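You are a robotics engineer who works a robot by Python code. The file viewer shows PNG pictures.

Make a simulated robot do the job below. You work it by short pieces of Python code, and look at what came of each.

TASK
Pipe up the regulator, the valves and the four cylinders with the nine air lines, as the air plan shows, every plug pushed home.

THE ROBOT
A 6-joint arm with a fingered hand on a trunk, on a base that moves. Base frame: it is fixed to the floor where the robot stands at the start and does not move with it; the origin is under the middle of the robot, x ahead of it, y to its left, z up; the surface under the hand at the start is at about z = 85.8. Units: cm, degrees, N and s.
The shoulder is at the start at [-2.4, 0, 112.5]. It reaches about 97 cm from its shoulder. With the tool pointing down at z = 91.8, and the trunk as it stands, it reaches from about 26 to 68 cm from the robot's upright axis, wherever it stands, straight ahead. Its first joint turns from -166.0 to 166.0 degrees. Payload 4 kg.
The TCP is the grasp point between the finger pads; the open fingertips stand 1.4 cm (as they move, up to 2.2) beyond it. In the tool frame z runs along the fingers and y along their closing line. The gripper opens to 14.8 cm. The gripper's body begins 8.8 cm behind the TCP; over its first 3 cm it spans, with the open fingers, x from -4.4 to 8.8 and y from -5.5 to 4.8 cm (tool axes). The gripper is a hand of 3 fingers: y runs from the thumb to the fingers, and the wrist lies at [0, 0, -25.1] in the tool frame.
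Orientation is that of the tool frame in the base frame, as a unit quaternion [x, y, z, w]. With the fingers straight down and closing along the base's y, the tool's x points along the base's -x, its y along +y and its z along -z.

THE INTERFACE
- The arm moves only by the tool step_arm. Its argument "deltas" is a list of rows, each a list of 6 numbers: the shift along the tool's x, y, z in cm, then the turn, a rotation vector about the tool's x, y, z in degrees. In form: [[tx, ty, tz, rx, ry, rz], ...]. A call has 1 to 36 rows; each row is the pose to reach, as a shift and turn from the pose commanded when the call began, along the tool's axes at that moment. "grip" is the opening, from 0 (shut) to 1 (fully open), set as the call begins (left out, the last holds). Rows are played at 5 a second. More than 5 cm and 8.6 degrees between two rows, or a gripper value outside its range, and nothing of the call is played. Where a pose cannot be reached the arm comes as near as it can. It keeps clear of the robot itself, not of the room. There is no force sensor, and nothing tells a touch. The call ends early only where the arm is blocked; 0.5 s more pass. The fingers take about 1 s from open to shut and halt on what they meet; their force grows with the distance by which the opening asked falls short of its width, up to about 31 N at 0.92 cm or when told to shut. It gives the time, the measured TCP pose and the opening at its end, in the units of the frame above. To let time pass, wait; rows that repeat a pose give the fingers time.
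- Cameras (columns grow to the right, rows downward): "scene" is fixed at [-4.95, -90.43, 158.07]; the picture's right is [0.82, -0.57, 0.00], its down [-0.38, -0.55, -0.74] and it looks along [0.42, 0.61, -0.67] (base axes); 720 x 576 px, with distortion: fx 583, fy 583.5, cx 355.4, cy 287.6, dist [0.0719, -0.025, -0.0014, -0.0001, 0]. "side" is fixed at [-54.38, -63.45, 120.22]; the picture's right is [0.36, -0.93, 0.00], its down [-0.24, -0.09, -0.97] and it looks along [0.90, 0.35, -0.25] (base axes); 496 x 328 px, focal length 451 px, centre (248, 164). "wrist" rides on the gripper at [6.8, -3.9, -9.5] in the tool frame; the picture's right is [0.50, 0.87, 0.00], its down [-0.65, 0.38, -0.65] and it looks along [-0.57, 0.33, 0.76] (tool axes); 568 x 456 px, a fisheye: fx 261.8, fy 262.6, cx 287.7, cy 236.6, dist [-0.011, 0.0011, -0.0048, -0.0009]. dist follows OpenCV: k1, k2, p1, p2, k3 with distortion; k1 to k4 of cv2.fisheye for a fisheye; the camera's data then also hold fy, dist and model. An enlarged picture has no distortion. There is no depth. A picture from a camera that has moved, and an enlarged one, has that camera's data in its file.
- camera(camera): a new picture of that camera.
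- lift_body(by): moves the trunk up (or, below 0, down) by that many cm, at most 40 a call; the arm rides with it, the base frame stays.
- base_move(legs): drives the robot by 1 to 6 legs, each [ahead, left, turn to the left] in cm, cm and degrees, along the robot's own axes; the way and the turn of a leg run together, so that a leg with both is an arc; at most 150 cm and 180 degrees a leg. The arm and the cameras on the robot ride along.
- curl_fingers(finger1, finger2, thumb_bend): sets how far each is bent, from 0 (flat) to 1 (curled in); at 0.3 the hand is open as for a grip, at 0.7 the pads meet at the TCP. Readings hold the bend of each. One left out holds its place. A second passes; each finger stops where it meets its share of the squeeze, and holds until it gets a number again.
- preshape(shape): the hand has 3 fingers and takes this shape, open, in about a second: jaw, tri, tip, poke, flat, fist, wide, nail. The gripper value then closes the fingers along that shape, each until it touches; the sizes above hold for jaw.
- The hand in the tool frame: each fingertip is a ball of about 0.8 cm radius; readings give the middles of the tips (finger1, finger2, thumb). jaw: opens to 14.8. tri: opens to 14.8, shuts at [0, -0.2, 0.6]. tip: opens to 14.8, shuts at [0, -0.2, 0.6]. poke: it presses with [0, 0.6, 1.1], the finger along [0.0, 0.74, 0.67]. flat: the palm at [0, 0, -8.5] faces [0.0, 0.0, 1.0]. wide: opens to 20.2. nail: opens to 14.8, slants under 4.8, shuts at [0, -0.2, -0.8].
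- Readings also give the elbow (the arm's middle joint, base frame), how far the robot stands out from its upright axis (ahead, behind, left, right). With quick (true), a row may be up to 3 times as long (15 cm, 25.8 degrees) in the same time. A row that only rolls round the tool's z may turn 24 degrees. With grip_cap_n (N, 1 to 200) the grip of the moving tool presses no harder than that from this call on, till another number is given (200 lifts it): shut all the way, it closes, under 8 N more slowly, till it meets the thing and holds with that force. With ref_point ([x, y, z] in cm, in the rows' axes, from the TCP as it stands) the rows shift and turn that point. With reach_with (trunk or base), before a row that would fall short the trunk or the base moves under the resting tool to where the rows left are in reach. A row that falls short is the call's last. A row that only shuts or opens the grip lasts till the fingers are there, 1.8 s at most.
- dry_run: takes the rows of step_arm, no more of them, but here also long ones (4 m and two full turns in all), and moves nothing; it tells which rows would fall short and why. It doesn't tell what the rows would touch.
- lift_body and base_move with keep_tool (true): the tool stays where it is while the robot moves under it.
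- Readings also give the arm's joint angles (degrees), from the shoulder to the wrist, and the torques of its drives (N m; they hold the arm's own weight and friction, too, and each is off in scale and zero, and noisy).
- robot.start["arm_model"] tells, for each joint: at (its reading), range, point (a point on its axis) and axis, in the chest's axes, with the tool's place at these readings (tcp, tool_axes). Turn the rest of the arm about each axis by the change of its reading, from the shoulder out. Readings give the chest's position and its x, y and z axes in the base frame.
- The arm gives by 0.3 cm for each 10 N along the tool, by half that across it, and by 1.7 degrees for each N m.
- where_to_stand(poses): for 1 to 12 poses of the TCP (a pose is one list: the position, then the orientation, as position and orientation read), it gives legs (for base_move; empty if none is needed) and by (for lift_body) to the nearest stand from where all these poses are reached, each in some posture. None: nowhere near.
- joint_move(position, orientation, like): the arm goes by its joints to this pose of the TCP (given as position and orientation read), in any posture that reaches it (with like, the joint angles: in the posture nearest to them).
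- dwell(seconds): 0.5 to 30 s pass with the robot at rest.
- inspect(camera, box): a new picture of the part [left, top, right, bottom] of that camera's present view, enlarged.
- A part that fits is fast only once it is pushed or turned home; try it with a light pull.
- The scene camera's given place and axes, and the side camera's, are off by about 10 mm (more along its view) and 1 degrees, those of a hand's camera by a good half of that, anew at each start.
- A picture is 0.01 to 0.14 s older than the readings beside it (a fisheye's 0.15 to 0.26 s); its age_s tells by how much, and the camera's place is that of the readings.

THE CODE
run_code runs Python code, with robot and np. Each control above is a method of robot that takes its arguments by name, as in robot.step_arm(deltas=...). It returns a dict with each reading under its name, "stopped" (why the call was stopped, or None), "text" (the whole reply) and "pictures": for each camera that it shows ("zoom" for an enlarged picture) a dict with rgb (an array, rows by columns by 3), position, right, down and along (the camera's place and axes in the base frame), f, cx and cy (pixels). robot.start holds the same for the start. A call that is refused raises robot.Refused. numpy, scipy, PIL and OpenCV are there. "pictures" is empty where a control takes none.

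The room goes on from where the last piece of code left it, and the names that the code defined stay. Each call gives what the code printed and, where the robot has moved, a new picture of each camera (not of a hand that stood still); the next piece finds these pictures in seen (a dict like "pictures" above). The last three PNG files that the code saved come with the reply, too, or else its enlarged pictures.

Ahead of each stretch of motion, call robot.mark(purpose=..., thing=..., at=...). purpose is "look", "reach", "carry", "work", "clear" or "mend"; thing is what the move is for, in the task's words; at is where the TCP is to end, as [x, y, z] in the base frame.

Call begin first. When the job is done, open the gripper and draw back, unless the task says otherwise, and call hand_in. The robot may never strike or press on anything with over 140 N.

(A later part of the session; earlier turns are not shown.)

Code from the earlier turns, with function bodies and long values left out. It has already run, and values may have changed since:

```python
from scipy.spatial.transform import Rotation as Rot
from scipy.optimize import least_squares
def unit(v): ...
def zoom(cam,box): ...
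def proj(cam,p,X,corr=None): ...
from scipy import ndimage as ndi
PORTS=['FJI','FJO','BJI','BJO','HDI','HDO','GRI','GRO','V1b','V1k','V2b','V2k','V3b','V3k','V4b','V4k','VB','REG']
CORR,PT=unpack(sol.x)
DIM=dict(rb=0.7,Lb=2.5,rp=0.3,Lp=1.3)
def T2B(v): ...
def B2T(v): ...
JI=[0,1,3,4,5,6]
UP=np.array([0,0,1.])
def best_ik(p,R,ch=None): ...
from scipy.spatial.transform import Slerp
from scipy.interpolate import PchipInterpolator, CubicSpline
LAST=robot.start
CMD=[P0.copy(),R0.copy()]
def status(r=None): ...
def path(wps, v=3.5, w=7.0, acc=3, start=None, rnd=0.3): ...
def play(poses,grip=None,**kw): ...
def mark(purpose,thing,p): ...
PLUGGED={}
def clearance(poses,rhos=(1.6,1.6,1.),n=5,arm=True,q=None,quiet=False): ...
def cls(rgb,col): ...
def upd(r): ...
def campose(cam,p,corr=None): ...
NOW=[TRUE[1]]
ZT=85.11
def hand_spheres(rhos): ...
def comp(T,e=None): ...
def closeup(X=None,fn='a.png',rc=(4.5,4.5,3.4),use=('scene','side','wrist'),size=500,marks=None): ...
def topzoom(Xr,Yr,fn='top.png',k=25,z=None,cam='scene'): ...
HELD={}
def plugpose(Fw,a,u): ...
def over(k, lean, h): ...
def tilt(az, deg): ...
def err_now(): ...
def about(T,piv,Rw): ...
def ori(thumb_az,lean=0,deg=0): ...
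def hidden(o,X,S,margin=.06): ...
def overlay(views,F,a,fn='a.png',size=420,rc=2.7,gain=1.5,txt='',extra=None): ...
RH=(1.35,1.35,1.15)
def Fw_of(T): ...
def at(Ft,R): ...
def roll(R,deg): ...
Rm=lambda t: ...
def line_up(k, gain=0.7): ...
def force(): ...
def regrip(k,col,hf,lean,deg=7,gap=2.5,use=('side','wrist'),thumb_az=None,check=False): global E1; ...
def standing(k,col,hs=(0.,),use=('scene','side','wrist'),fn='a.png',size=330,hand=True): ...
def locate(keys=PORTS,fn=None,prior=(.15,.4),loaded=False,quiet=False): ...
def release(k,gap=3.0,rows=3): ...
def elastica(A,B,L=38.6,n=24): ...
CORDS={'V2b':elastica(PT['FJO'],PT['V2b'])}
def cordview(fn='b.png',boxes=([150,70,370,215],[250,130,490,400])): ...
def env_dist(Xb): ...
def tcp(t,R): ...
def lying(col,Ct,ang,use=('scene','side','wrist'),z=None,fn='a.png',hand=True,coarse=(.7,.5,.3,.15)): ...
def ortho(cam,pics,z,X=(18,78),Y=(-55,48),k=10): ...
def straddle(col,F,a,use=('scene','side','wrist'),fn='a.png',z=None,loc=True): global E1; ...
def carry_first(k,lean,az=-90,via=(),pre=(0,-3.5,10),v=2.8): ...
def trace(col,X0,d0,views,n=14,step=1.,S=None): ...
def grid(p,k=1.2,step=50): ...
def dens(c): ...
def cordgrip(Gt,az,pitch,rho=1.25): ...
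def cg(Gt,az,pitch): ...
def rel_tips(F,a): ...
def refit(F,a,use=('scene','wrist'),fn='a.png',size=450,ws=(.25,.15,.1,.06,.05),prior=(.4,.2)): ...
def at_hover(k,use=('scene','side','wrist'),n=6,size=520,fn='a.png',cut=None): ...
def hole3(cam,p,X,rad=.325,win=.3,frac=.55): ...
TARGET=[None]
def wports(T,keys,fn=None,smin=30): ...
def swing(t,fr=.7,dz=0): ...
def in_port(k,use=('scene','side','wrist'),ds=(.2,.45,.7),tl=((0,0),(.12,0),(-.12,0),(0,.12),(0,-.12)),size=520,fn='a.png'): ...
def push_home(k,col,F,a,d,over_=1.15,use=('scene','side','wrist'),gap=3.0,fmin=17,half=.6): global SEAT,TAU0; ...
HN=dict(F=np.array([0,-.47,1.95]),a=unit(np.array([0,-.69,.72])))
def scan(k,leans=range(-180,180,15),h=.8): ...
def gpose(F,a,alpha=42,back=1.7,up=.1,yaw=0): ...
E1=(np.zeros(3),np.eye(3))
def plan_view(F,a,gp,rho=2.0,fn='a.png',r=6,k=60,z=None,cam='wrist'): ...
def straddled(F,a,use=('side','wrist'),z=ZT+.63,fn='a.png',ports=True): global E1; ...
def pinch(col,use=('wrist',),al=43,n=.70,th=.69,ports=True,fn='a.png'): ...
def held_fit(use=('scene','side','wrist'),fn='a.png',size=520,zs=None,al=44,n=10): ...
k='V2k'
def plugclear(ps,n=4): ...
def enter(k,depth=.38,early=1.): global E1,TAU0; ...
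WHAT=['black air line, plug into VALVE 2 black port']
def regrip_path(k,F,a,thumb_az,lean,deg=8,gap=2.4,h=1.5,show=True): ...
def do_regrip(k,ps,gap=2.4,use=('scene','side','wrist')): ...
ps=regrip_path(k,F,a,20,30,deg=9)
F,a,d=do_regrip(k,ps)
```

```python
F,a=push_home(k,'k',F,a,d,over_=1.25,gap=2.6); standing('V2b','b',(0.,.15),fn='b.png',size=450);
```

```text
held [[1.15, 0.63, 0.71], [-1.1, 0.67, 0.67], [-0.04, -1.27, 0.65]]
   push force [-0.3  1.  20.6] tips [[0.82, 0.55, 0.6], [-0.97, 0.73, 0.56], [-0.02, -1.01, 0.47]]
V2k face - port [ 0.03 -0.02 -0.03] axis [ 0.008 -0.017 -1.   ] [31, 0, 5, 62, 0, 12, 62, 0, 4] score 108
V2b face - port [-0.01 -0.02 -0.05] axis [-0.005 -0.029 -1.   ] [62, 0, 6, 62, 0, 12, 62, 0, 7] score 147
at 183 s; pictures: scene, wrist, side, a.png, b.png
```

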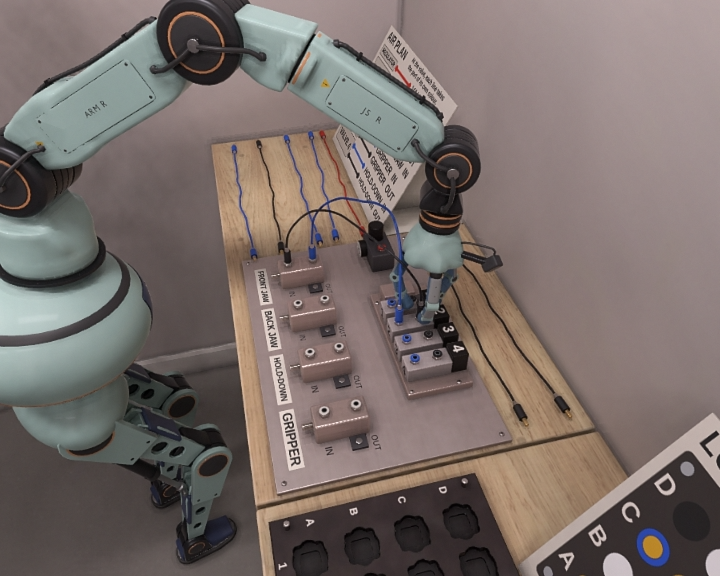

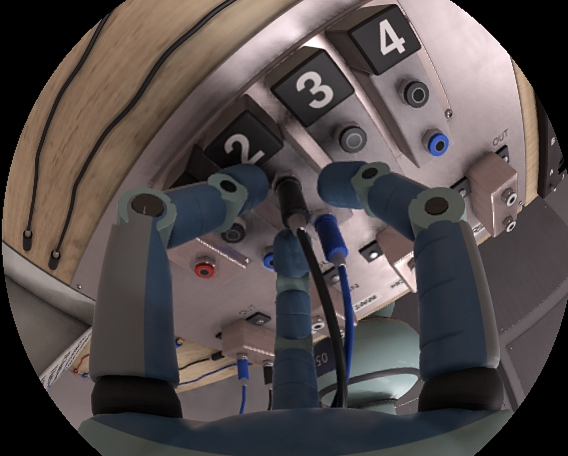

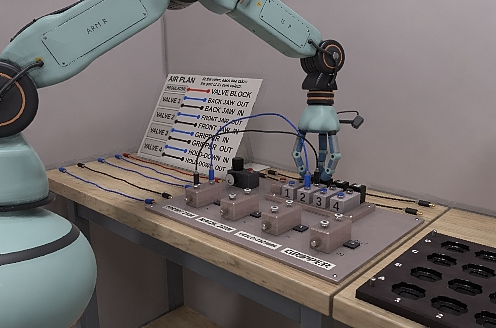

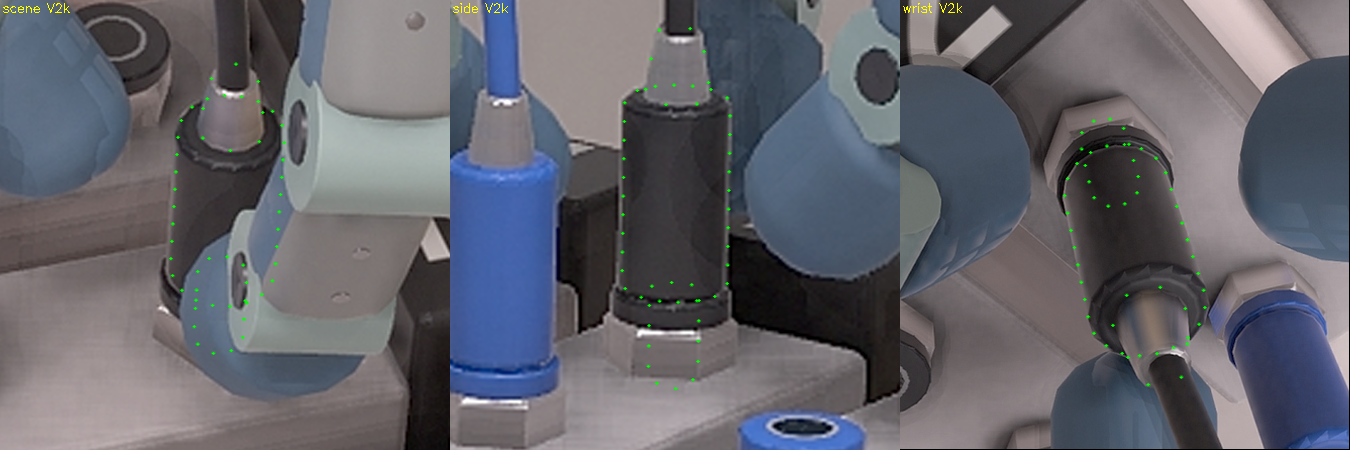

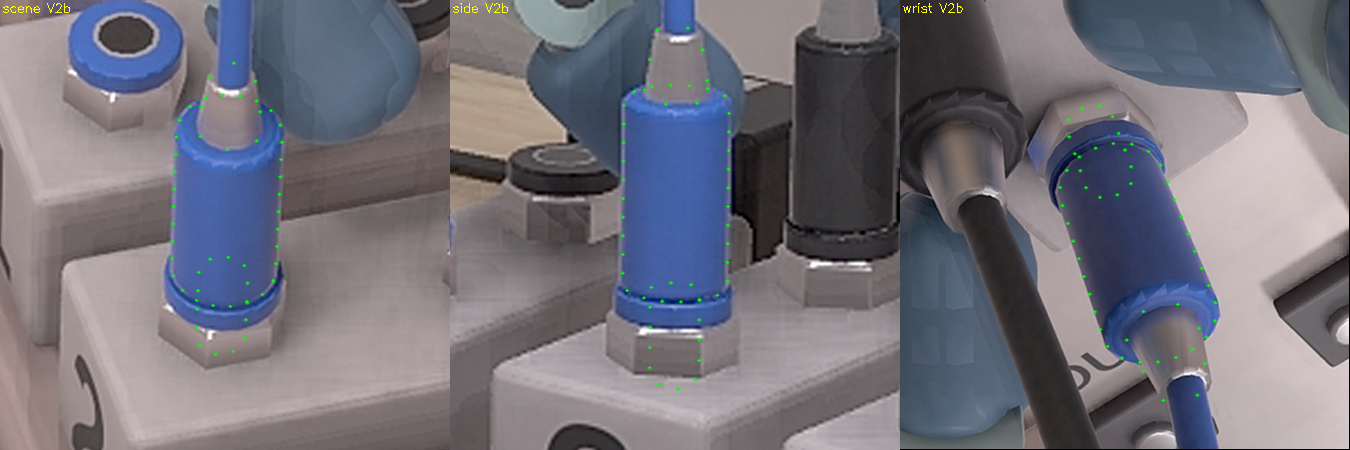

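```python
CORDS['V2k']=elastica(PT['FJI'],PT['V2k'])
cordview('b.png')
def scan(k,leans=range(-180,180,15),h=.8,extra=()):
    sv=dict(HELD); HELD.update(HN); P0,C0=dict(PLUGGED),dict(CORDS)
    for a_,b_ in extra:
        PLUGGED[a_]='x'
        if b_: PLUGGED[b_]='x'; CORDS[b_]=elastica(PT[a_],PT[b_])
    for lean in leans:
        T_=over(k,lean,h); q,e=best_ik(*T_); b,_=clearance([T_],RH,arm=False,quiet=True); bb=sorted([(v[0],kk,v[1]) for kk,v in b.items() if kk!='port'+k])[:3]
        print(k,lean,'ik',e,q[JI].astype(int).tolist(),bb)
    HELD.update(sv); PLUGGED.clear(); PLUGGED.update(P0); CORDS.clear(); CORDS.update(C0)
scan('BJO',range(-180,-40,20)); scan('V1b',range(0,130,15),extra=[('BJO',None)])
scan('BJI',range(-180,-60,15),extra=[('BJO','V1b')]); scan('V1k',range(30,110,15),extra=[('BJO','V1b'),('BJI',None)])
```

```text
BJO -180 ik 0.0 [57, 20, 146, 133, 41, -164] [(0.91, 'portBJI', 'f2_4'), (1.36, 'BJ', 'f2_0'), (4.55, 'cordV2k', 'f0_10')]
BJO -160 ik 0.0 [65, 24, 138, 101, 46, -157] [(1.14, 'portBJI', 'f2_4'), (1.36, 'BJ', 'f2_0'), (5.63, 'board', 'f2_0')]
BJO -140 ik 0.0 [68, 29, 126, 76, 53, -152] [(1.36, 'BJ', 'f2_0'), (1.91, 'portBJI', 'f2_3'), (4.46, 'HD', 'f2_8')]
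BJO -120 ik 0.0 [67, 34, 114, 58, 62, -151] [(1.36, 'BJ', 'f2_0'), (2.67, 'portBJI', 'f2_1'), (3.29, 'HD', 'f2_8')]
BJO -100 ik 0.0 [64, 39, 102, 44, 72, -152] [(1.36, 'BJ', 'f2_0'), (2.79, 'HD', 'f2_8'), (2.89, 'portBJI', 'f0_1')]
BJO -80 ik 0.0 [59, 44, 90, 33, 81, -157] [(1.36, 'BJ', 'f2_0'), (2.79, 'HD', 'f2_8'), (2.93, 'portBJI', 'f0_0')]
BJO -60 ik 0.0 [54, 48, 80, 23, 89, -164] [(0.85, 'cordV2b', 'palm'), (1.36, 'BJ', 'f2_0'), (2.11, 'cordV2k', 'palm')]
V1b 0 ik 0.97 [37, 71, 28, -9, 115, 161] [(-1.0, 'wall', 'wrist'), (-0.61, 'cordV2k', 'f0_9'), (0.38, 'cordV2b', 'f0_5')]
V1b 15 ik 0.0 [34, 69, 32, -17, 111, 150] [(-0.75, 'cordV2k', 'f0_8'), (-0.38, 'wall', 'wrist'), (0.77, 'portV1k', 'f2_2')]
V1b 30 ik 0.0 [31, 61, 49, -23, 98, 143] [(0.37, 'cordV2k', 'f0_7'), (1.04, 'portV1k', 'f2_2'), (1.35, 'valves', 'f2_0')]
V1b 45 ik 0.0 [28, 54, 64, -30, 86, 138] [(1.29, 'cordV2k', 'f0_6'), (1.35, 'valves', 'f2_0'), (1.46, 'portV1k', 'f2_1')]
V1b 60 ik 0.0 [26, 47, 77, -37, 74, 134] [(1.35, 'valves', 'f2_0'), (1.57, 'portVB', 'f2_4'), (1.89, 'portV1k', 'f2_1')]
V1b 75 ik 0.0 [24, 41, 89, -46, 63, 131] [(1.35, 'valves', 'f2_0'), (1.66, 'portVB', 'f2_5'), (2.23, 'portV1k', 'f2_0')]
V1b 90 ik 0.0 [24, 36, 101, -57, 51, 131] [(1.35, 'valves', 'f2_0'), (2.07, 'portVB', 'f2_4'), (2.25, 'portV1k', 'f0_0')]
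V1b 105 ik 0.0 [25, 32, 111, -72, 40, 134] [(1.35, 'valves', 'f2_0'), (1.37, 'cordV2k', 'palm'), (1.56, 'cordV2b', 'wrist')]
V1b 120 ik 0.0 [27, 28, 120, -94, 31, 142] [(-1.75, 'cordV2b', 'wrist'), (-0.16, 'cordV2k', 'wrist'), (1.35, 'valves', 'f2_0')]
BJI -180 ik 2.15 [65, 19, 147, 117, 41, -157] [(1.35, 'BJ', 'f2_0'), (3.43, 'plugBJO', 'f0_0'), (3.86, 'cordV1b', 'f0_0')]
BJI -165 ik 0.0 [70, 22, 146, 106, 47, -164] [(1.35, 'BJ', 'f2_0'), (3.13, 'plugBJO', 'f1_0'), (3.57, 'cordV1b', 'f1_0')]
BJI -150 ik 0.0 [72, 25, 138, 86, 50, -160] [(1.35, 'BJ', 'f2_0'), (2.81, 'plugBJO', 'f1_1'), (3.18, 'cordV1b', 'f1_1')]
BJI -135 ik 0.0 [73, 29, 129, 70, 56, -157] [(1.35, 'BJ', 'f2_0'), (2.42, 'plugBJO', 'f1_1'), (2.63, 'cordV1b', 'f1_3')]
BJI -120 ik 0.0 [71, 32, 120, 57, 62, -156] [(1.35, 'BJ', 'f2_0'), (1.94, 'cordV1b', 'f1_4'), (1.94, 'plugBJO', 'f1_4')]
BJI -105 ik 0.0 [68, 36, 112, 46, 68, -157] [(1.29, 'cordV1b', 'f1_4'), (1.31, 'plugBJO', 'f1_4'), (1.35, 'BJ', 'f2_0')]
BJI -90 ik 0.0 [65, 39, 103, 37, 74, -159] [(0.67, 'cordV1b', 'f1_5'), (0.88, 'plugBJO', 'f1_4'), (1.35, 'BJ', 'f2_0')]
BJI -75 ik 0.0 [61, 41, 96, 29, 80, -163] [(-0.16, 'cordV1b', 'f1_7'), (0.83, 'plugBJO', 'f1_4'), (1.35, 'BJ', 'f2_0')]
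V1k 30 ik 0.0 [30, 74, 22, -25, 112, 138] [(-2.13, 'wall', 'wrist'), (0.5, 'sol', 'f2_1'), (1.36, 'valves', 'f2_0')]
V1k 45 ik 0.0 [28, 61, 49, -30, 93, 134] [(0.59, 'sol', 'f2_2'), (0.78, 'wall', 'wrist'), (1.36, 'valves', 'f2_0')]
V1k 60 ik 0.0 [25, 53, 65, -36, 79, 130] [(0.77, 'sol', 'f2_2'), (1.14, 'plugV1b', 'f1_1'), (1.21, 'cordV1b', 'f1_3')]
V1k 75 ik 0.0 [24, 46, 80, -44, 66, 127] [(0.52, 'cordV1b', 'f1_4'), (0.56, 'plugV1b', 'f1_4'), (1.14, 'sol', 'f2_1')]
V1k 90 ik 0.0 [23, 40, 92, -54, 54, 126] [(-0.06, 'cordV1b', 'f1_4'), (0.07, 'plugV1b', 'f1_4'), (1.36, 'valves', 'f2_0')]
V1k 105 ik 0.0 [24, 35, 103, -67, 42, 128] [(-0.66, 'cordV1b', 'f1_5'), (0.0, 'plugV1b', 'f1_4'), (1.36, 'valves', 'f2_0')]
at 183 s; pictures: b.png
```

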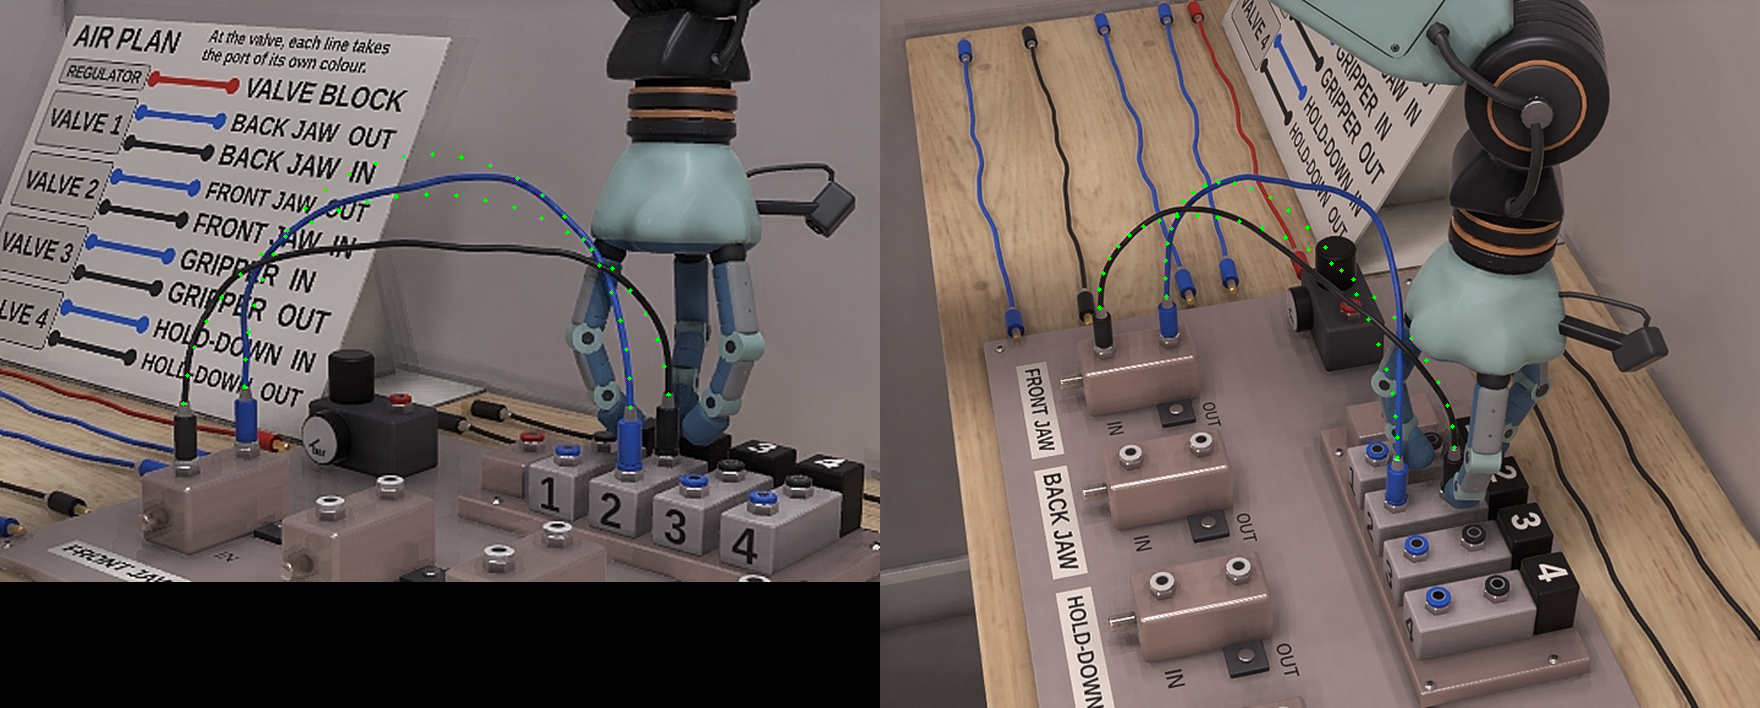

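```python
def arch_views(): return [('scene',zoom('scene',[240,150,520,430])),('side',zoom('side',[165,70,385,235]))]
def fit_arch(col,A,B,init=None,views=None,n=25,L=38.6,S=None,iters=(2.5,1.2,.6,.3)):
    views=views or arch_views(); c0=elastica(PT[A],PT[B]) if init is None else init; DT=[]
    for cam,p in views:
        m=cls(p['rgb'],col)>.5; thin=m&~ndi.binary_opening(m,iterations=6); ins=ndi.distance_transform_edt(m); DT.append(ndi.gaussian_filter(ndi.distance_transform_edt(~thin)-np.minimum(ins,3)*thin,1))
    x=c0[1:-1].ravel().copy(); l=L/(len(c0)-1)
    for w in iters:
        def f(x):
            P=np.vstack([c0[0],x.reshape(-1,3),c0[-1]]); Q=np.vstack([P,(P[1:]+P[:-1])/2]); r=[]
            for (cam,p),dt in zip(views,DT):
                uv=proj(cam,p,Q); o,Rc=campose(cam,p); sc=p['f']/((P[12]-o)@Rc)[2]; v=ndi.map_coordinates(dt,[uv[:,1],uv[:,0]],order=1,mode='nearest')/sc+.15; v=np.maximum(v,0); r.append(np.sqrt(np.log1p((v/w)**2))*1.2)
            PP=np.vstack([P[0]-[0,0,l],P,P[-1]-[0,0,l]]); r+=[np.diff(PP,2,axis=0).ravel()/.55,(np.linalg.norm(np.diff(P,axis=0),axis=1)-l)/.12]
            return np.concatenate(r)
        x=least_squares(f,x,max_nfev=40,diff_step=None,x_scale=.3).x
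    return np.vstack([c0[0],x.reshape(-1,3),c0[-1]])
def poly(pts,n=25):
    P=T2B(np.array(pts,float)); s=np.r_[0,np.cumsum(np.linalg.norm(np.diff(P,axis=0),axis=1))]; return PchipInterpolator(s,P)(np.linspace(0,s[-1],n))
vs=arch_views()
CORDS['V2k']=fit_arch('k','FJI','V2k',poly([(34.25,-6.41,94.05),(35,-6,98),(39.5,-5.7,100.5),(47,-15,101.5),(52,-23,99),(53.1,-25.5,94.15)]),vs)
CORDS['V2b']=fit_arch('b','FJO','V2b',CORDS['V2b'],vs)
print(B2T(CORDS['V2k'])[::3].round(1).tolist()); print(B2T(CORDS['V2b'])[::3].round(1).tolist()); cordview('b.png')
F6,a6=lying('b',(45.4,5.7),-88,use=('scene',),hand=False,fn=None); F5,a5=lying('b',(42,5.2),-88,use=('scene',),hand=False,fn=None); topzoom((22,56),(-10,52),'top.png',k=22)
```

```text
[[34.2, -6.4, 94.0], [36.0, -6.1, 98.4], [39.9, -6.6, 101.1], [43.4, -9.7, 101.9], [45.2, -14.1, 102.4], [47.1, -18.6, 102.4], [49.5, -22.7, 101.8], [51.9, -25.3, 98.7], [53.1, -25.5, 94.1]]
[[38.8, -6.4, 94.0], [39.4, -6.0, 98.8], [42.0, -7.1, 102.7], [45.4, -9.7, 104.6], [48.6, -13.2, 105.5], [50.5, -17.6, 105.3], [50.4, -21.7, 102.7], [49.8, -24.4, 98.8], [49.5, -25.5, 94.1]]
front [45.38  4.53 85.74] dir -93.8 [61, 18, 2] score 70
front [41.93  4.06 85.74] dir -89.0 [60, 19, 2] score 73
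at 183 s; pictures: b.png, top.png
```

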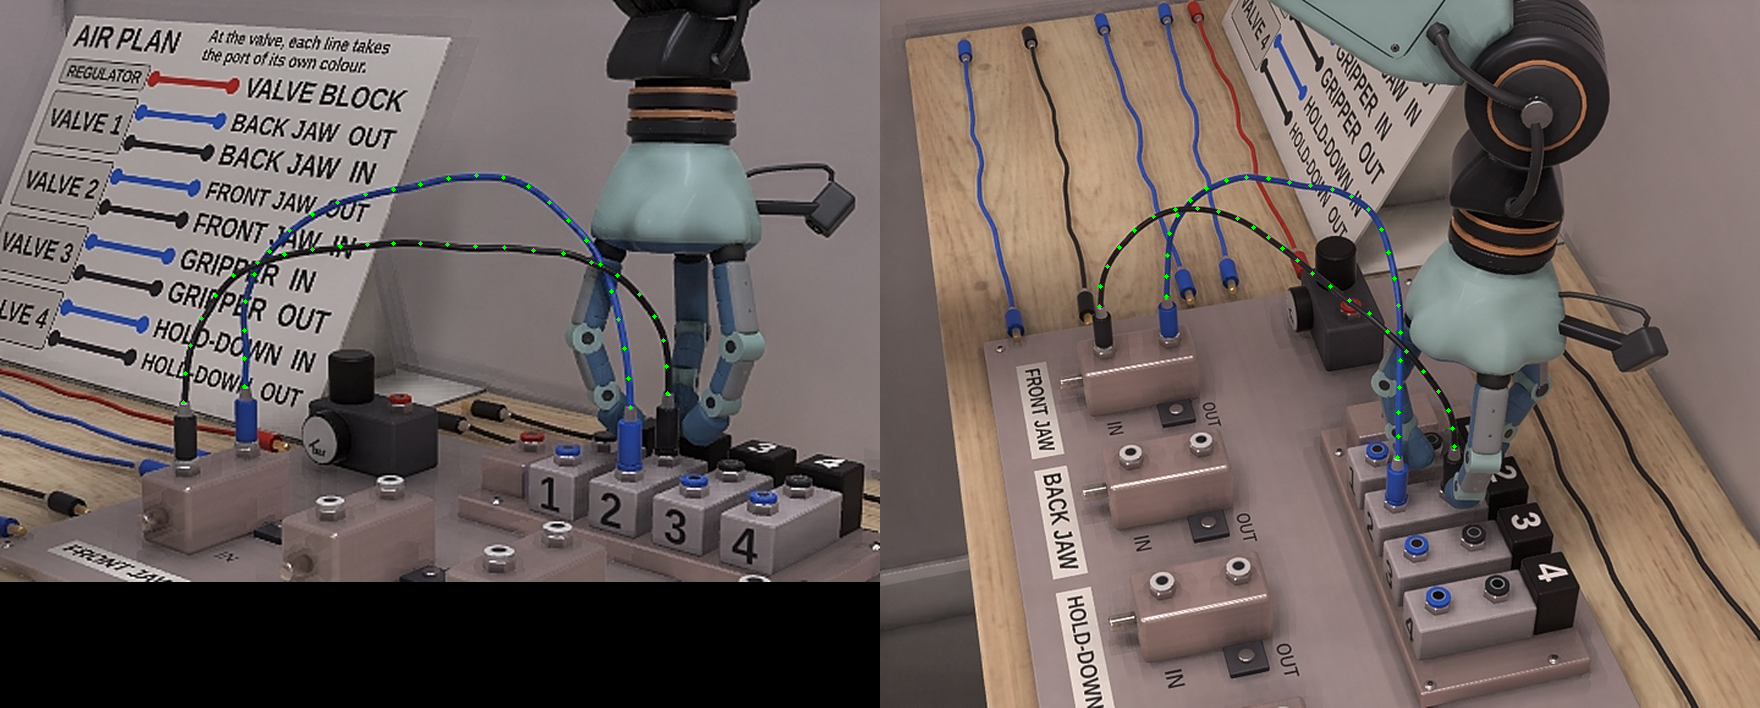

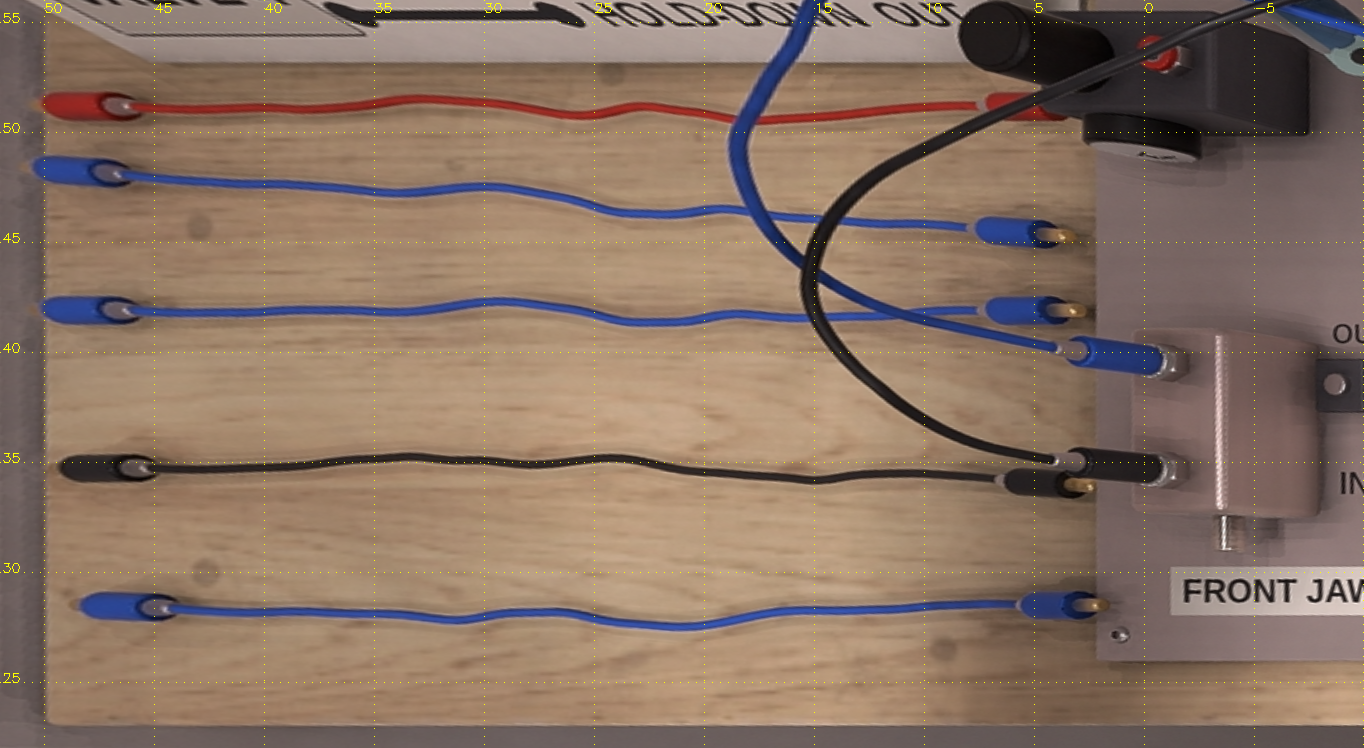

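```python
gp=gpose(F6,a6,alpha=44,back=1.55,up=.1,yaw=-11); plan_view(F6,a6,gp,rho=1.95,cam='scene',r=6)
p0,R0=CMD[0].copy(),CMD[1].copy(); hov=(gp[0]+[0,0,2.2]-a6*.3,gp[1])
W=[(p0+T2B([.3,.1,3.3]),R0),(p0+T2B([2.6,1.5,7.5]),ori(12,25,10)),(T2B([57,-13,102.5]),ori(-20,40,8)),(T2B([52.5,0,101]),ori(-70,85,14)),(T2B([46.5,6,94]),ori(-100,76,38)),hov]
ps=path(W,v=4,w=8); clearance(ps,(2.05,)*3,n=6); clearance(ps[3:],(2.05,)*3,n=6,arm=False);
```

```text
22 rows; clear: [(-0.47, 'cordV2b', 'f1_10', 1), (0.14, 'cordV2k', 'f1_10', 1), (0.48, 'plugV2k', 'f1_0', 0), (0.83, 'sol', 'f2_0', 0), (0.84, 'plugV2b', 'f1_1', 0), (1.33, 'portV2k', 'f2_0', 0)]
   ik err 13.02 qmin [ -4.  16.   0.  58.  -2. -76.  83.] qmax [ 43.  48.   0. 121. 164.  78. 172.] max step 105.0 end [ -4.  48.   0.  85. 145. -76. 150.]
19 rows; clear: [(1.85, 'cordV2b', 'f1_8', 0), (1.98, 'table', 'f0_0', 18), (2.47, 'plan', 'f1_8', 18), (2.76, 'cordV2k', 'f0_0', 0), (3.76, 'board', 'f1_0', 18), (5.11, 'reg', 'f2_0', 17)]
at 183 s; pictures: a.png
```

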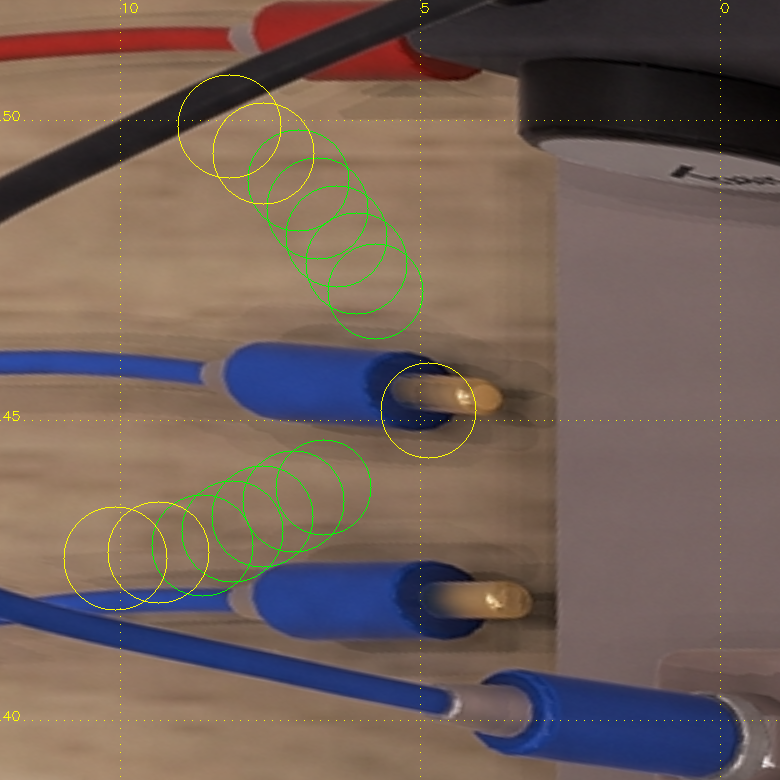

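```python
W=[(p0+T2B([.4,0,3.3]),R0),(p0+T2B([2.8,.5,7.5]),ori(30,25,9)),(T2B([57.5,-18,103]),ori(75,40,6)),(T2B([56,-8,103]),ori(135,70,5)),(T2B([51,1,101.5]),ori(195,85,12)),(T2B([46.5,6,94.5]),ori(245,76,36)),hov]
ps=path(W,v=4,w=8.4); clearance(ps,(2.05,)*3,n=6); clearance(ps[4:],(2.05,)*3,n=6,arm=False);
```

```text
34 rows; clear: [(-0.45, 'cordV2b', 'f1_10', 1), (0.14, 'cordV2k', 'f1_10', 1), (0.48, 'plugV2k', 'f1_0', 0), (0.82, 'sol', 'f2_0', 0), (0.84, 'plugV2b', 'f1_1', 0), (1.32, 'portV2k', 'f2_0', 0)]
   ik err 0.00 qmin [ -4.  25.   0.  56. -35.  60. -30.] qmax [ 43.  48.   0.  91.  -1.  78. 139.] max step 7.0 end [ -4.  48.   0.  85. -35.  76. -30.]
30 rows; clear: [(1.93, 'cordV2b', 'f1_5', 0), (1.98, 'table', 'f0_0', 29), (2.47, 'plan', 'f1_8', 29), (2.64, 'cordV2k', 'f1_4', 0), (3.55, 'wall', 'cam', 3), (3.76, 'board', 'f1_0', 29)]
at 183 s; pictures: none, as the robot has not moved
```

```python
mark('reach','blue air line for BACK JAW OUT',gp[0])
r=play(ps+[hov,hov],grip=2.6/14.8); status(); T=locate(prior=(.15,.3))
F,a=lying('b',B2T(F6-a6*1.2)[:2],-94,use=('scene','side','wrist'))
```

```text
t 190.4 stopped None TCP(table) [45.56  6.35 88.95] err [ 0.1   0.11 -0.1 ] [ 0.23 -0.04  0.03] gap 2.63 bend [0.63, 0.63, 0.63]
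   tips [[1.88, 1.1, 0.56], [-1.9, 1.08, 0.53], [-0.04, -2.1, 0.52]] q [-4.0, 47.8, 0.0, 85.0, -35.0, 76.2, -29.9] tau [-1.18, -23.25, -0.41, -3.22, -0.38, 0.56, -0.03]
located by 4 ports: true-cmd [-0.11  0.04  0.07] [ 0.12 -0.16  0.15] res 0.8
front [45.28  4.44 85.75] dir -94.6 [61, 18, 2, 27, 0, 1, 39, 27, 12] score 76
at 190 s; pictures: scene, wrist, side, a.png
```

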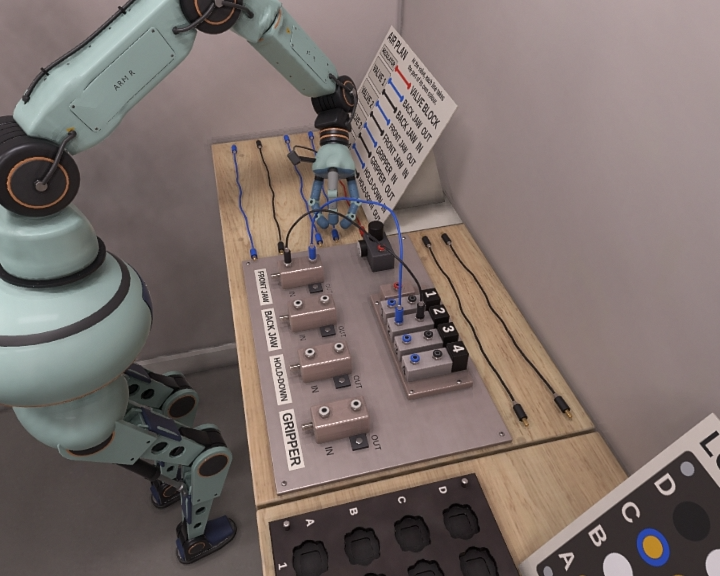

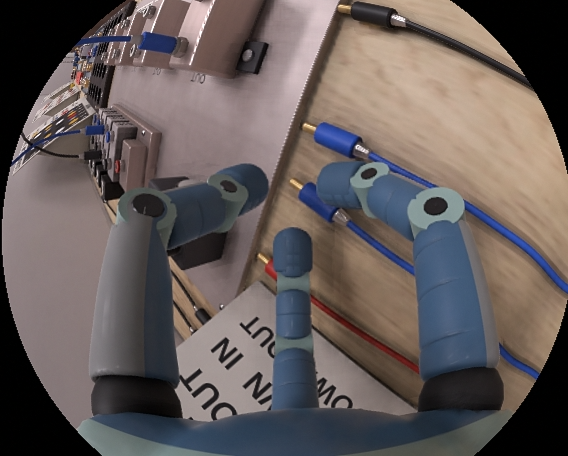

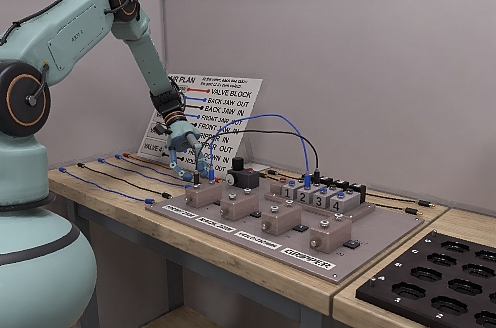

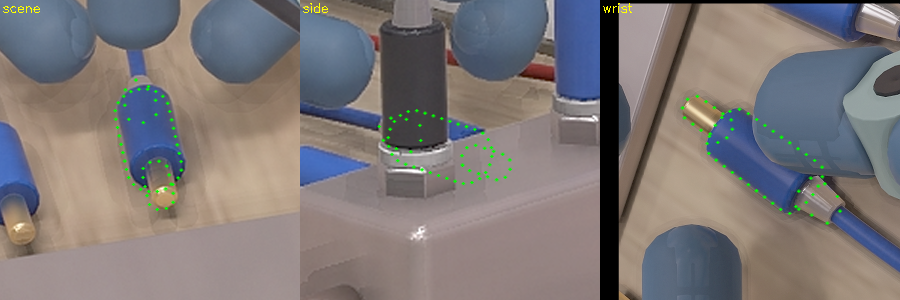

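```python
def descend(F,a,yaw=0,alpha=44,back=1.55,up=.1,gap=2.25,z=ZT+.63,use=('wrist',),ports=True):
    gp=gpose(F,a,alpha=alpha,back=back,up=up,yaw=yaw); e=err_now(); g=comp(gp,(e[0]*[1,1,.5]+[0,0,.03],np.eye(3)))
    ps=path([(g[0]+[0,0,.9],g[1]),g],v=1.2,w=6); r=play(ps+[g,g],grip=gap/14.8); print('tips',r['fingertips'],'tau',r['joint torques'])
    return straddled(F,a,use=use,z=z,ports=ports)
F,a=lying('b',B2T(F-a*1.2)[:2],-94,use=('wrist',),fn=None)
F,a,al,sd=descend(F,a,yaw=-10); closeup(F-a*1.5,rc=(4,4,4),use=('scene',),fn='b.png')
```

```text
front [45.27  4.44 85.75] dir -94.4 [39, 27, 12] score 59
tips [[1.54, 0.92, 0.54], [-1.58, 0.96, 0.48], [-0.03, -1.94, 0.56]] tau [-0.92, -21.3, -0.31, -2.93, -0.1, 0.23, -0.03]
located by 6 ports: true-cmd [0.02 0.06 0.2 ] [ 0.33 -0.22 -0.03] res 1.0
plug [45.31  4.46 85.75] dir -96.6 [48, 19, 13] 62
tips along [-1.88 -1.53  0.32] side [ 1.48 -1.62  0.2 ] up [0.2  0.22 2.24] z [85.94 85.96 87.98]
at 192 s; pictures: scene, wrist, side, a.png, b.png
```

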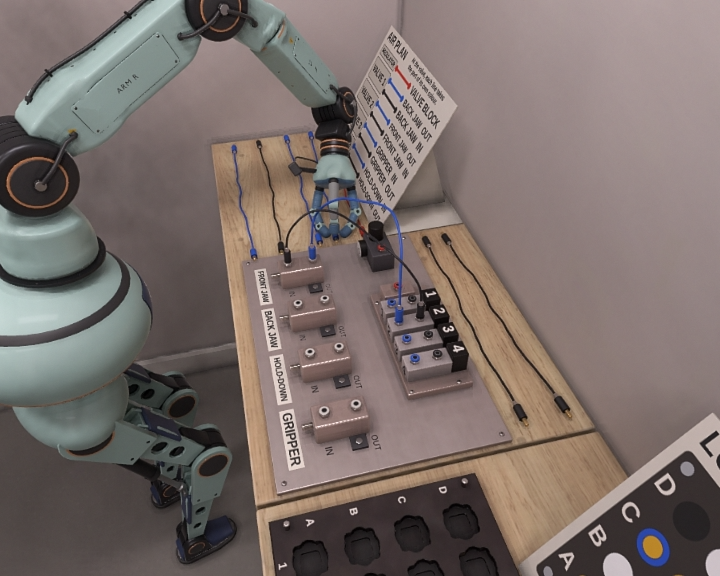

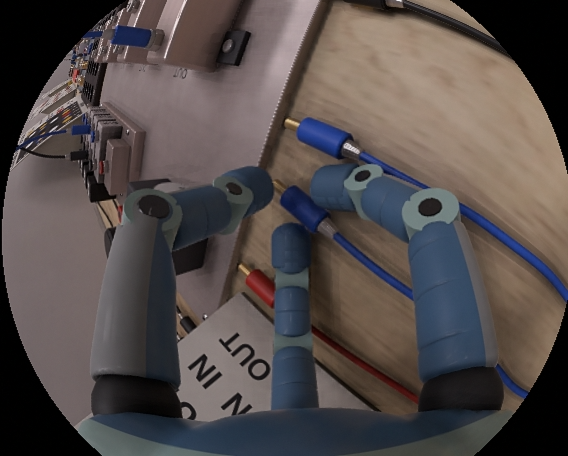

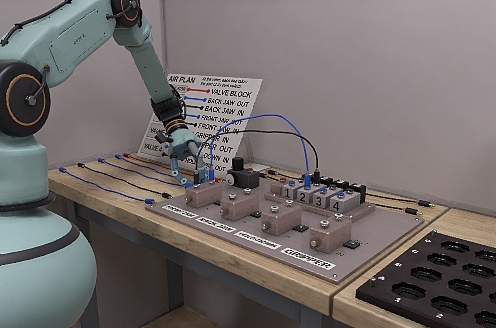

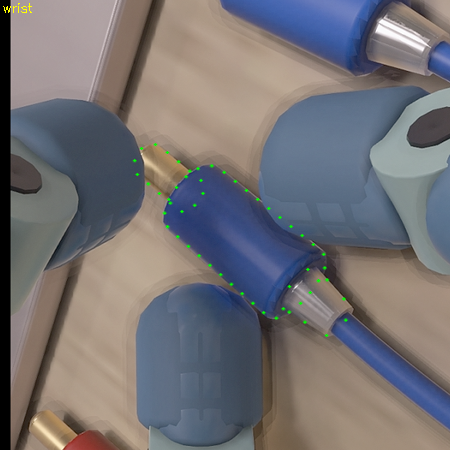

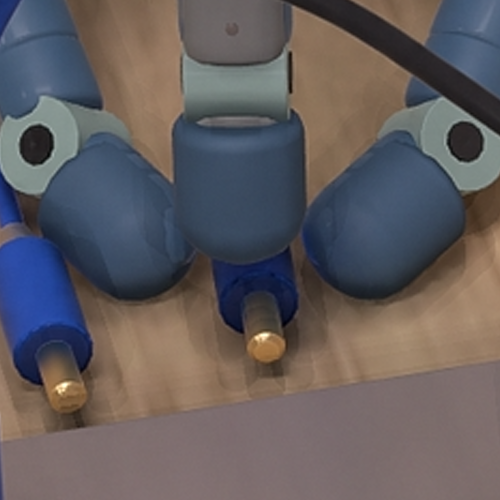

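```python
r=play([(CMD[0]-[0,0,.14],CMD[1].copy())])
def pinch(n=.70,th=.69,ports=True,use=('scene','side','wrist'),al=44):
    r=upd(robot.curl_fingers(finger1=n,finger2=n,thumb_bend=th)); print('tips',r['fingertips'],r['bend']); T=locate(prior=(.15,.3),keys=PORTS if ports else [],quiet=True)
    return held_fit(use=use,al=al,size=480)
F,a=pinch(use=('scene','wrist'))
```

```text
tips [[1.22, 0.44, 0.71], [-1.26, 0.53, 0.85], [0.0, -1.04, 0.61]] [0.67, 0.66, 0.69]
  62 [25, 18, 0, 14, 0, 13] face [45.24  4.17 85.74] axis [-0.146 -0.989  0.013] F [-0.21 -0.32  2.02]
  62 [25, 18, 0, 14, 0, 13] face [45.24  4.17 85.74] axis [-0.146 -0.989  0.014] F [-0.21 -0.32  2.02]
  61 [25, 19, 0, 14, 0, 12] face [45.23  4.18 85.74] axis [-0.14  -0.99  -0.007] F [-0.2  -0.31  2.02]
  alpha 45 a [-0.1  -0.7   0.71] along [-1.61 -1.31 -0.52] up [0.38 0.2  1.5 ] side [ 1.27 -1.19  0.15]
at 194 s; pictures: scene, wrist, side, a.png
```

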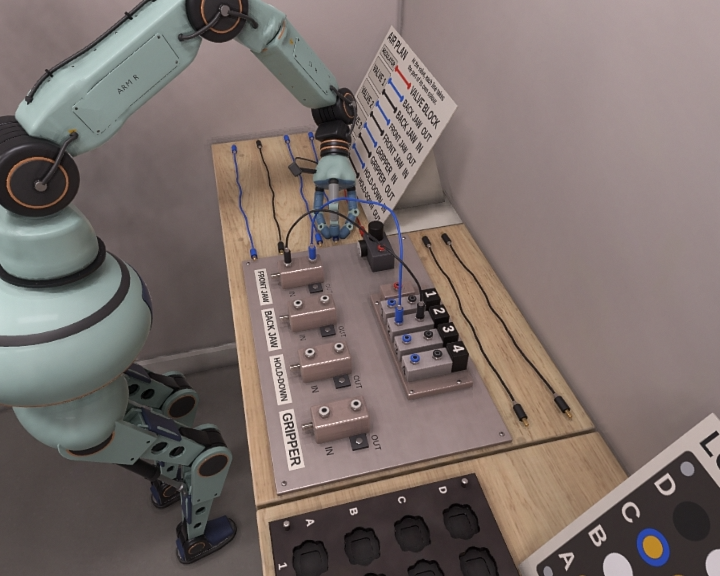

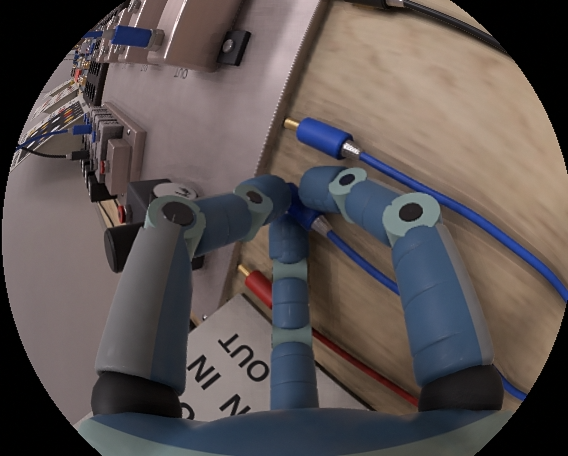

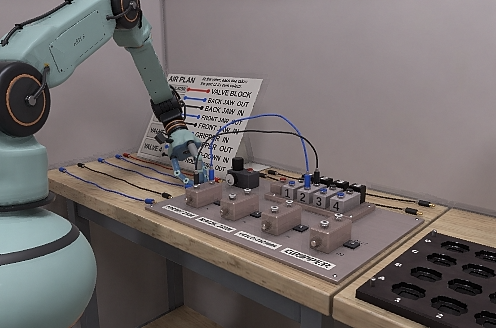

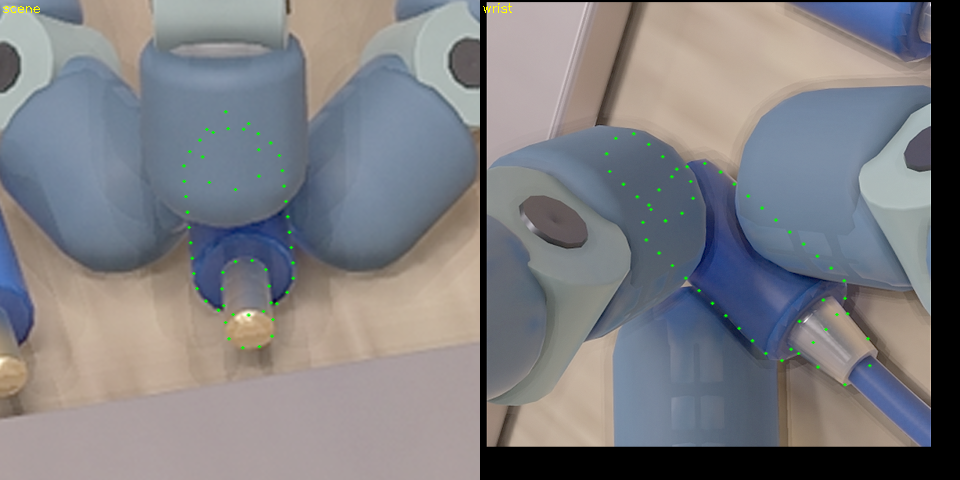

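```python
def lift(d=(0,.3,2.2),use=('scene','side','wrist'),ports=True):
    p0,R0=CMD[0].copy(),CMD[1].copy(); d=T2B(d); ps=[(p0+d*[t*t,t*t,t],R0) for t in(.12,.4,.8,1,1)]
    r=play(ps); print('tips',r['fingertips'],r['bend'],'t',r['time_s']); locate(prior=(.15,.3),keys=PORTS if ports else [],quiet=True); return held_fit(use=use,size=480,n=6)
mark('carry','blue air line to BACK JAW OUT',PT['BJO']+[0,0,4])
F,a=lift(use=('scene','wrist'))
```

```text
tips [[1.11, 0.63, 0.94], [-1.12, 0.61, 0.94], [0.0, -1.04, 0.61]] [0.66, 0.65, 0.69] t 195.3
  52 [24, 17, 0, 14, 13, 12] face [44.99  4.36 87.65] axis [-0.199 -0.977 -0.071] F [-0.04 -0.19  2.23]
  51 [24, 19, 0, 14, 13, 12] face [45.    4.34 87.61] axis [-0.195 -0.977 -0.081] F [-0.06 -0.17  2.27]
  47 [23, 20, 0, 14, 12, 12] face [45.    4.34 87.62] axis [-0.187 -0.978 -0.093] F [-0.05 -0.18  2.26]
  alpha 40 a [-0.05 -0.64  0.77] along [-1.58 -1.44 -0.7 ] up [0.2  0.21 1.69] side [ 1.07 -1.16  0.01]
at 195 s; pictures: scene, wrist, side, a.png
```

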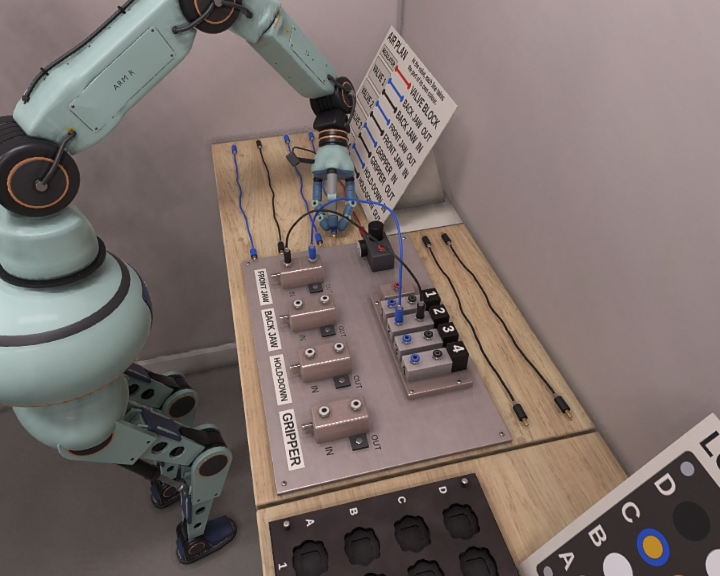

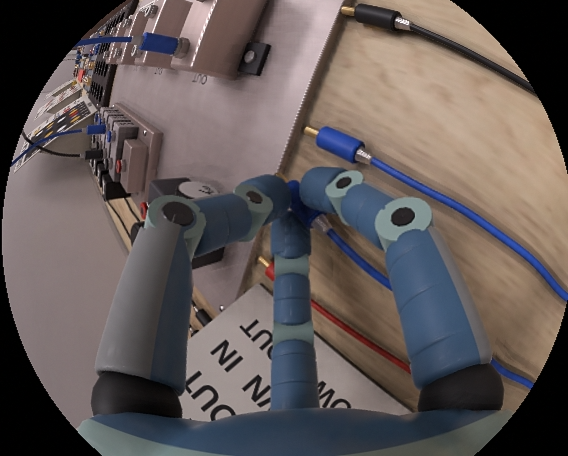

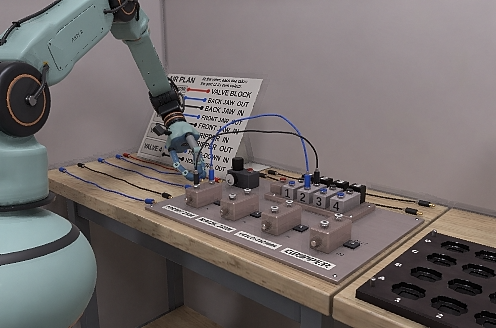

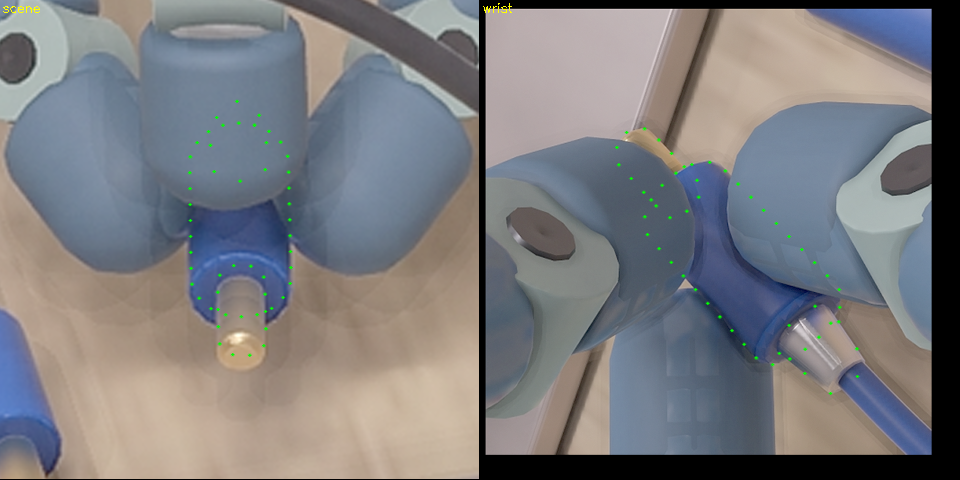

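```python
r=upd(robot.curl_fingers(thumb_bend=.706)); print(r['fingertips'],r['bend']); locate(prior=(.15,.3),quiet=True); F,a=held_fit(use=('scene','wrist'),size=480,n=6)
k='BJO'; lean=-105; f0=B2T(Fw_of(CMD)); P=B2T(PT[k])
W=[plugpose(T2B([42.5,4,93]),*tilt(-104,10)),plugpose(T2B([34,2,97.5]),*tilt(-108,22)),plugpose(T2B([28,-4,98.5]),*tilt(-100,35)),plugpose(T2B([28.5,-12,98.5]),*tilt(-95,52)),plugpose(T2B([34.5,-16.5,97.5]),*tilt(-100,75)),over(k,lean,3.8),over(k,lean,1.19+.7)]
ps=path(W,v=3.0,w=7); clearance(ps,RH,n=5); plugclear(ps)
def tractrix(B,ps,L=38.5,posts=()):
    B=np.array(B,float)
    for p in ps:
        A=B2T(Fw_of(p)-p[1]@HELD['a']*3.2); h=A[2]-ZT; pit=-(p[1]@HELD['a'])[2]; Lh=np.sqrt((L-4.2*pit**2)**2-h*h*1.25)+2; tgt=A[:2]
        for c in posts:
            c=np.array(c); u,v=c-B,tgt-c
            if u[0]*v[1]-u[1]*v[0]>0 and tgt[1]<c[1]: Lh-=np.linalg.norm(v); tgt=c
        d=np.linalg.norm(tgt-B)
        if d>Lh: B=B+(tgt-B)*(d-Lh)/d
    return B.round(1)
print(tractrix((48.2,48.5),ps,posts=[(34.2,-6.2)]))
```

```text
[[1.11, 0.63, 0.94], [-1.12, 0.61, 0.94], [-0.02, -0.78, 0.57]] [0.66, 0.65, 0.7]
  70 [25, 20, 0, 12, 15, 12] face [44.94  4.35 87.45] axis [-0.198 -0.978 -0.067] F [-0.1  -0.14  2.37]
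  67 [25, 20, 0, 11, 15, 12] face [44.94  4.35 87.45] axis [-0.196 -0.978 -0.072] F [-0.09 -0.14  2.37]
  37 [24, 14, 0, 13, 4, 13] face [44.94  4.37 87.67] axis [-0.201 -0.979  0.013] F [-0.09 -0.29  2.2 ]
  alpha 40 a [-0.05 -0.64  0.77] along [-1.65 -1.52 -0.98] up [0.32 0.33 1.64] side [ 1.12 -1.1   0.03]
21 rows; clear: [(2.05, 'portBJO', 'f2_0', 20), (2.51, 'table', 'f1_0', 0), (2.66, 'BJ', 'f2_0', 20), (3.27, 'plan', 'f1_8', 0), (3.7, 'portBJI', 'f2_0', 20)]
   ik err 0.00 qmin [  -4.   -2.    0.   86.  -35.   43. -145.] qmax [ 64.  47.   0. 135.  43.  76. -30.] max step 18.0 end [  63.   36.    0.  104.   43.   69. -145.]
   plug: [(0.79, 'portBJO'), (1.65, 'BJ'), (2.27, 'board'), (2.59, 'table')]
[37.7 14.4]
at 196 s; pictures: scene, wrist, side, a.png
```

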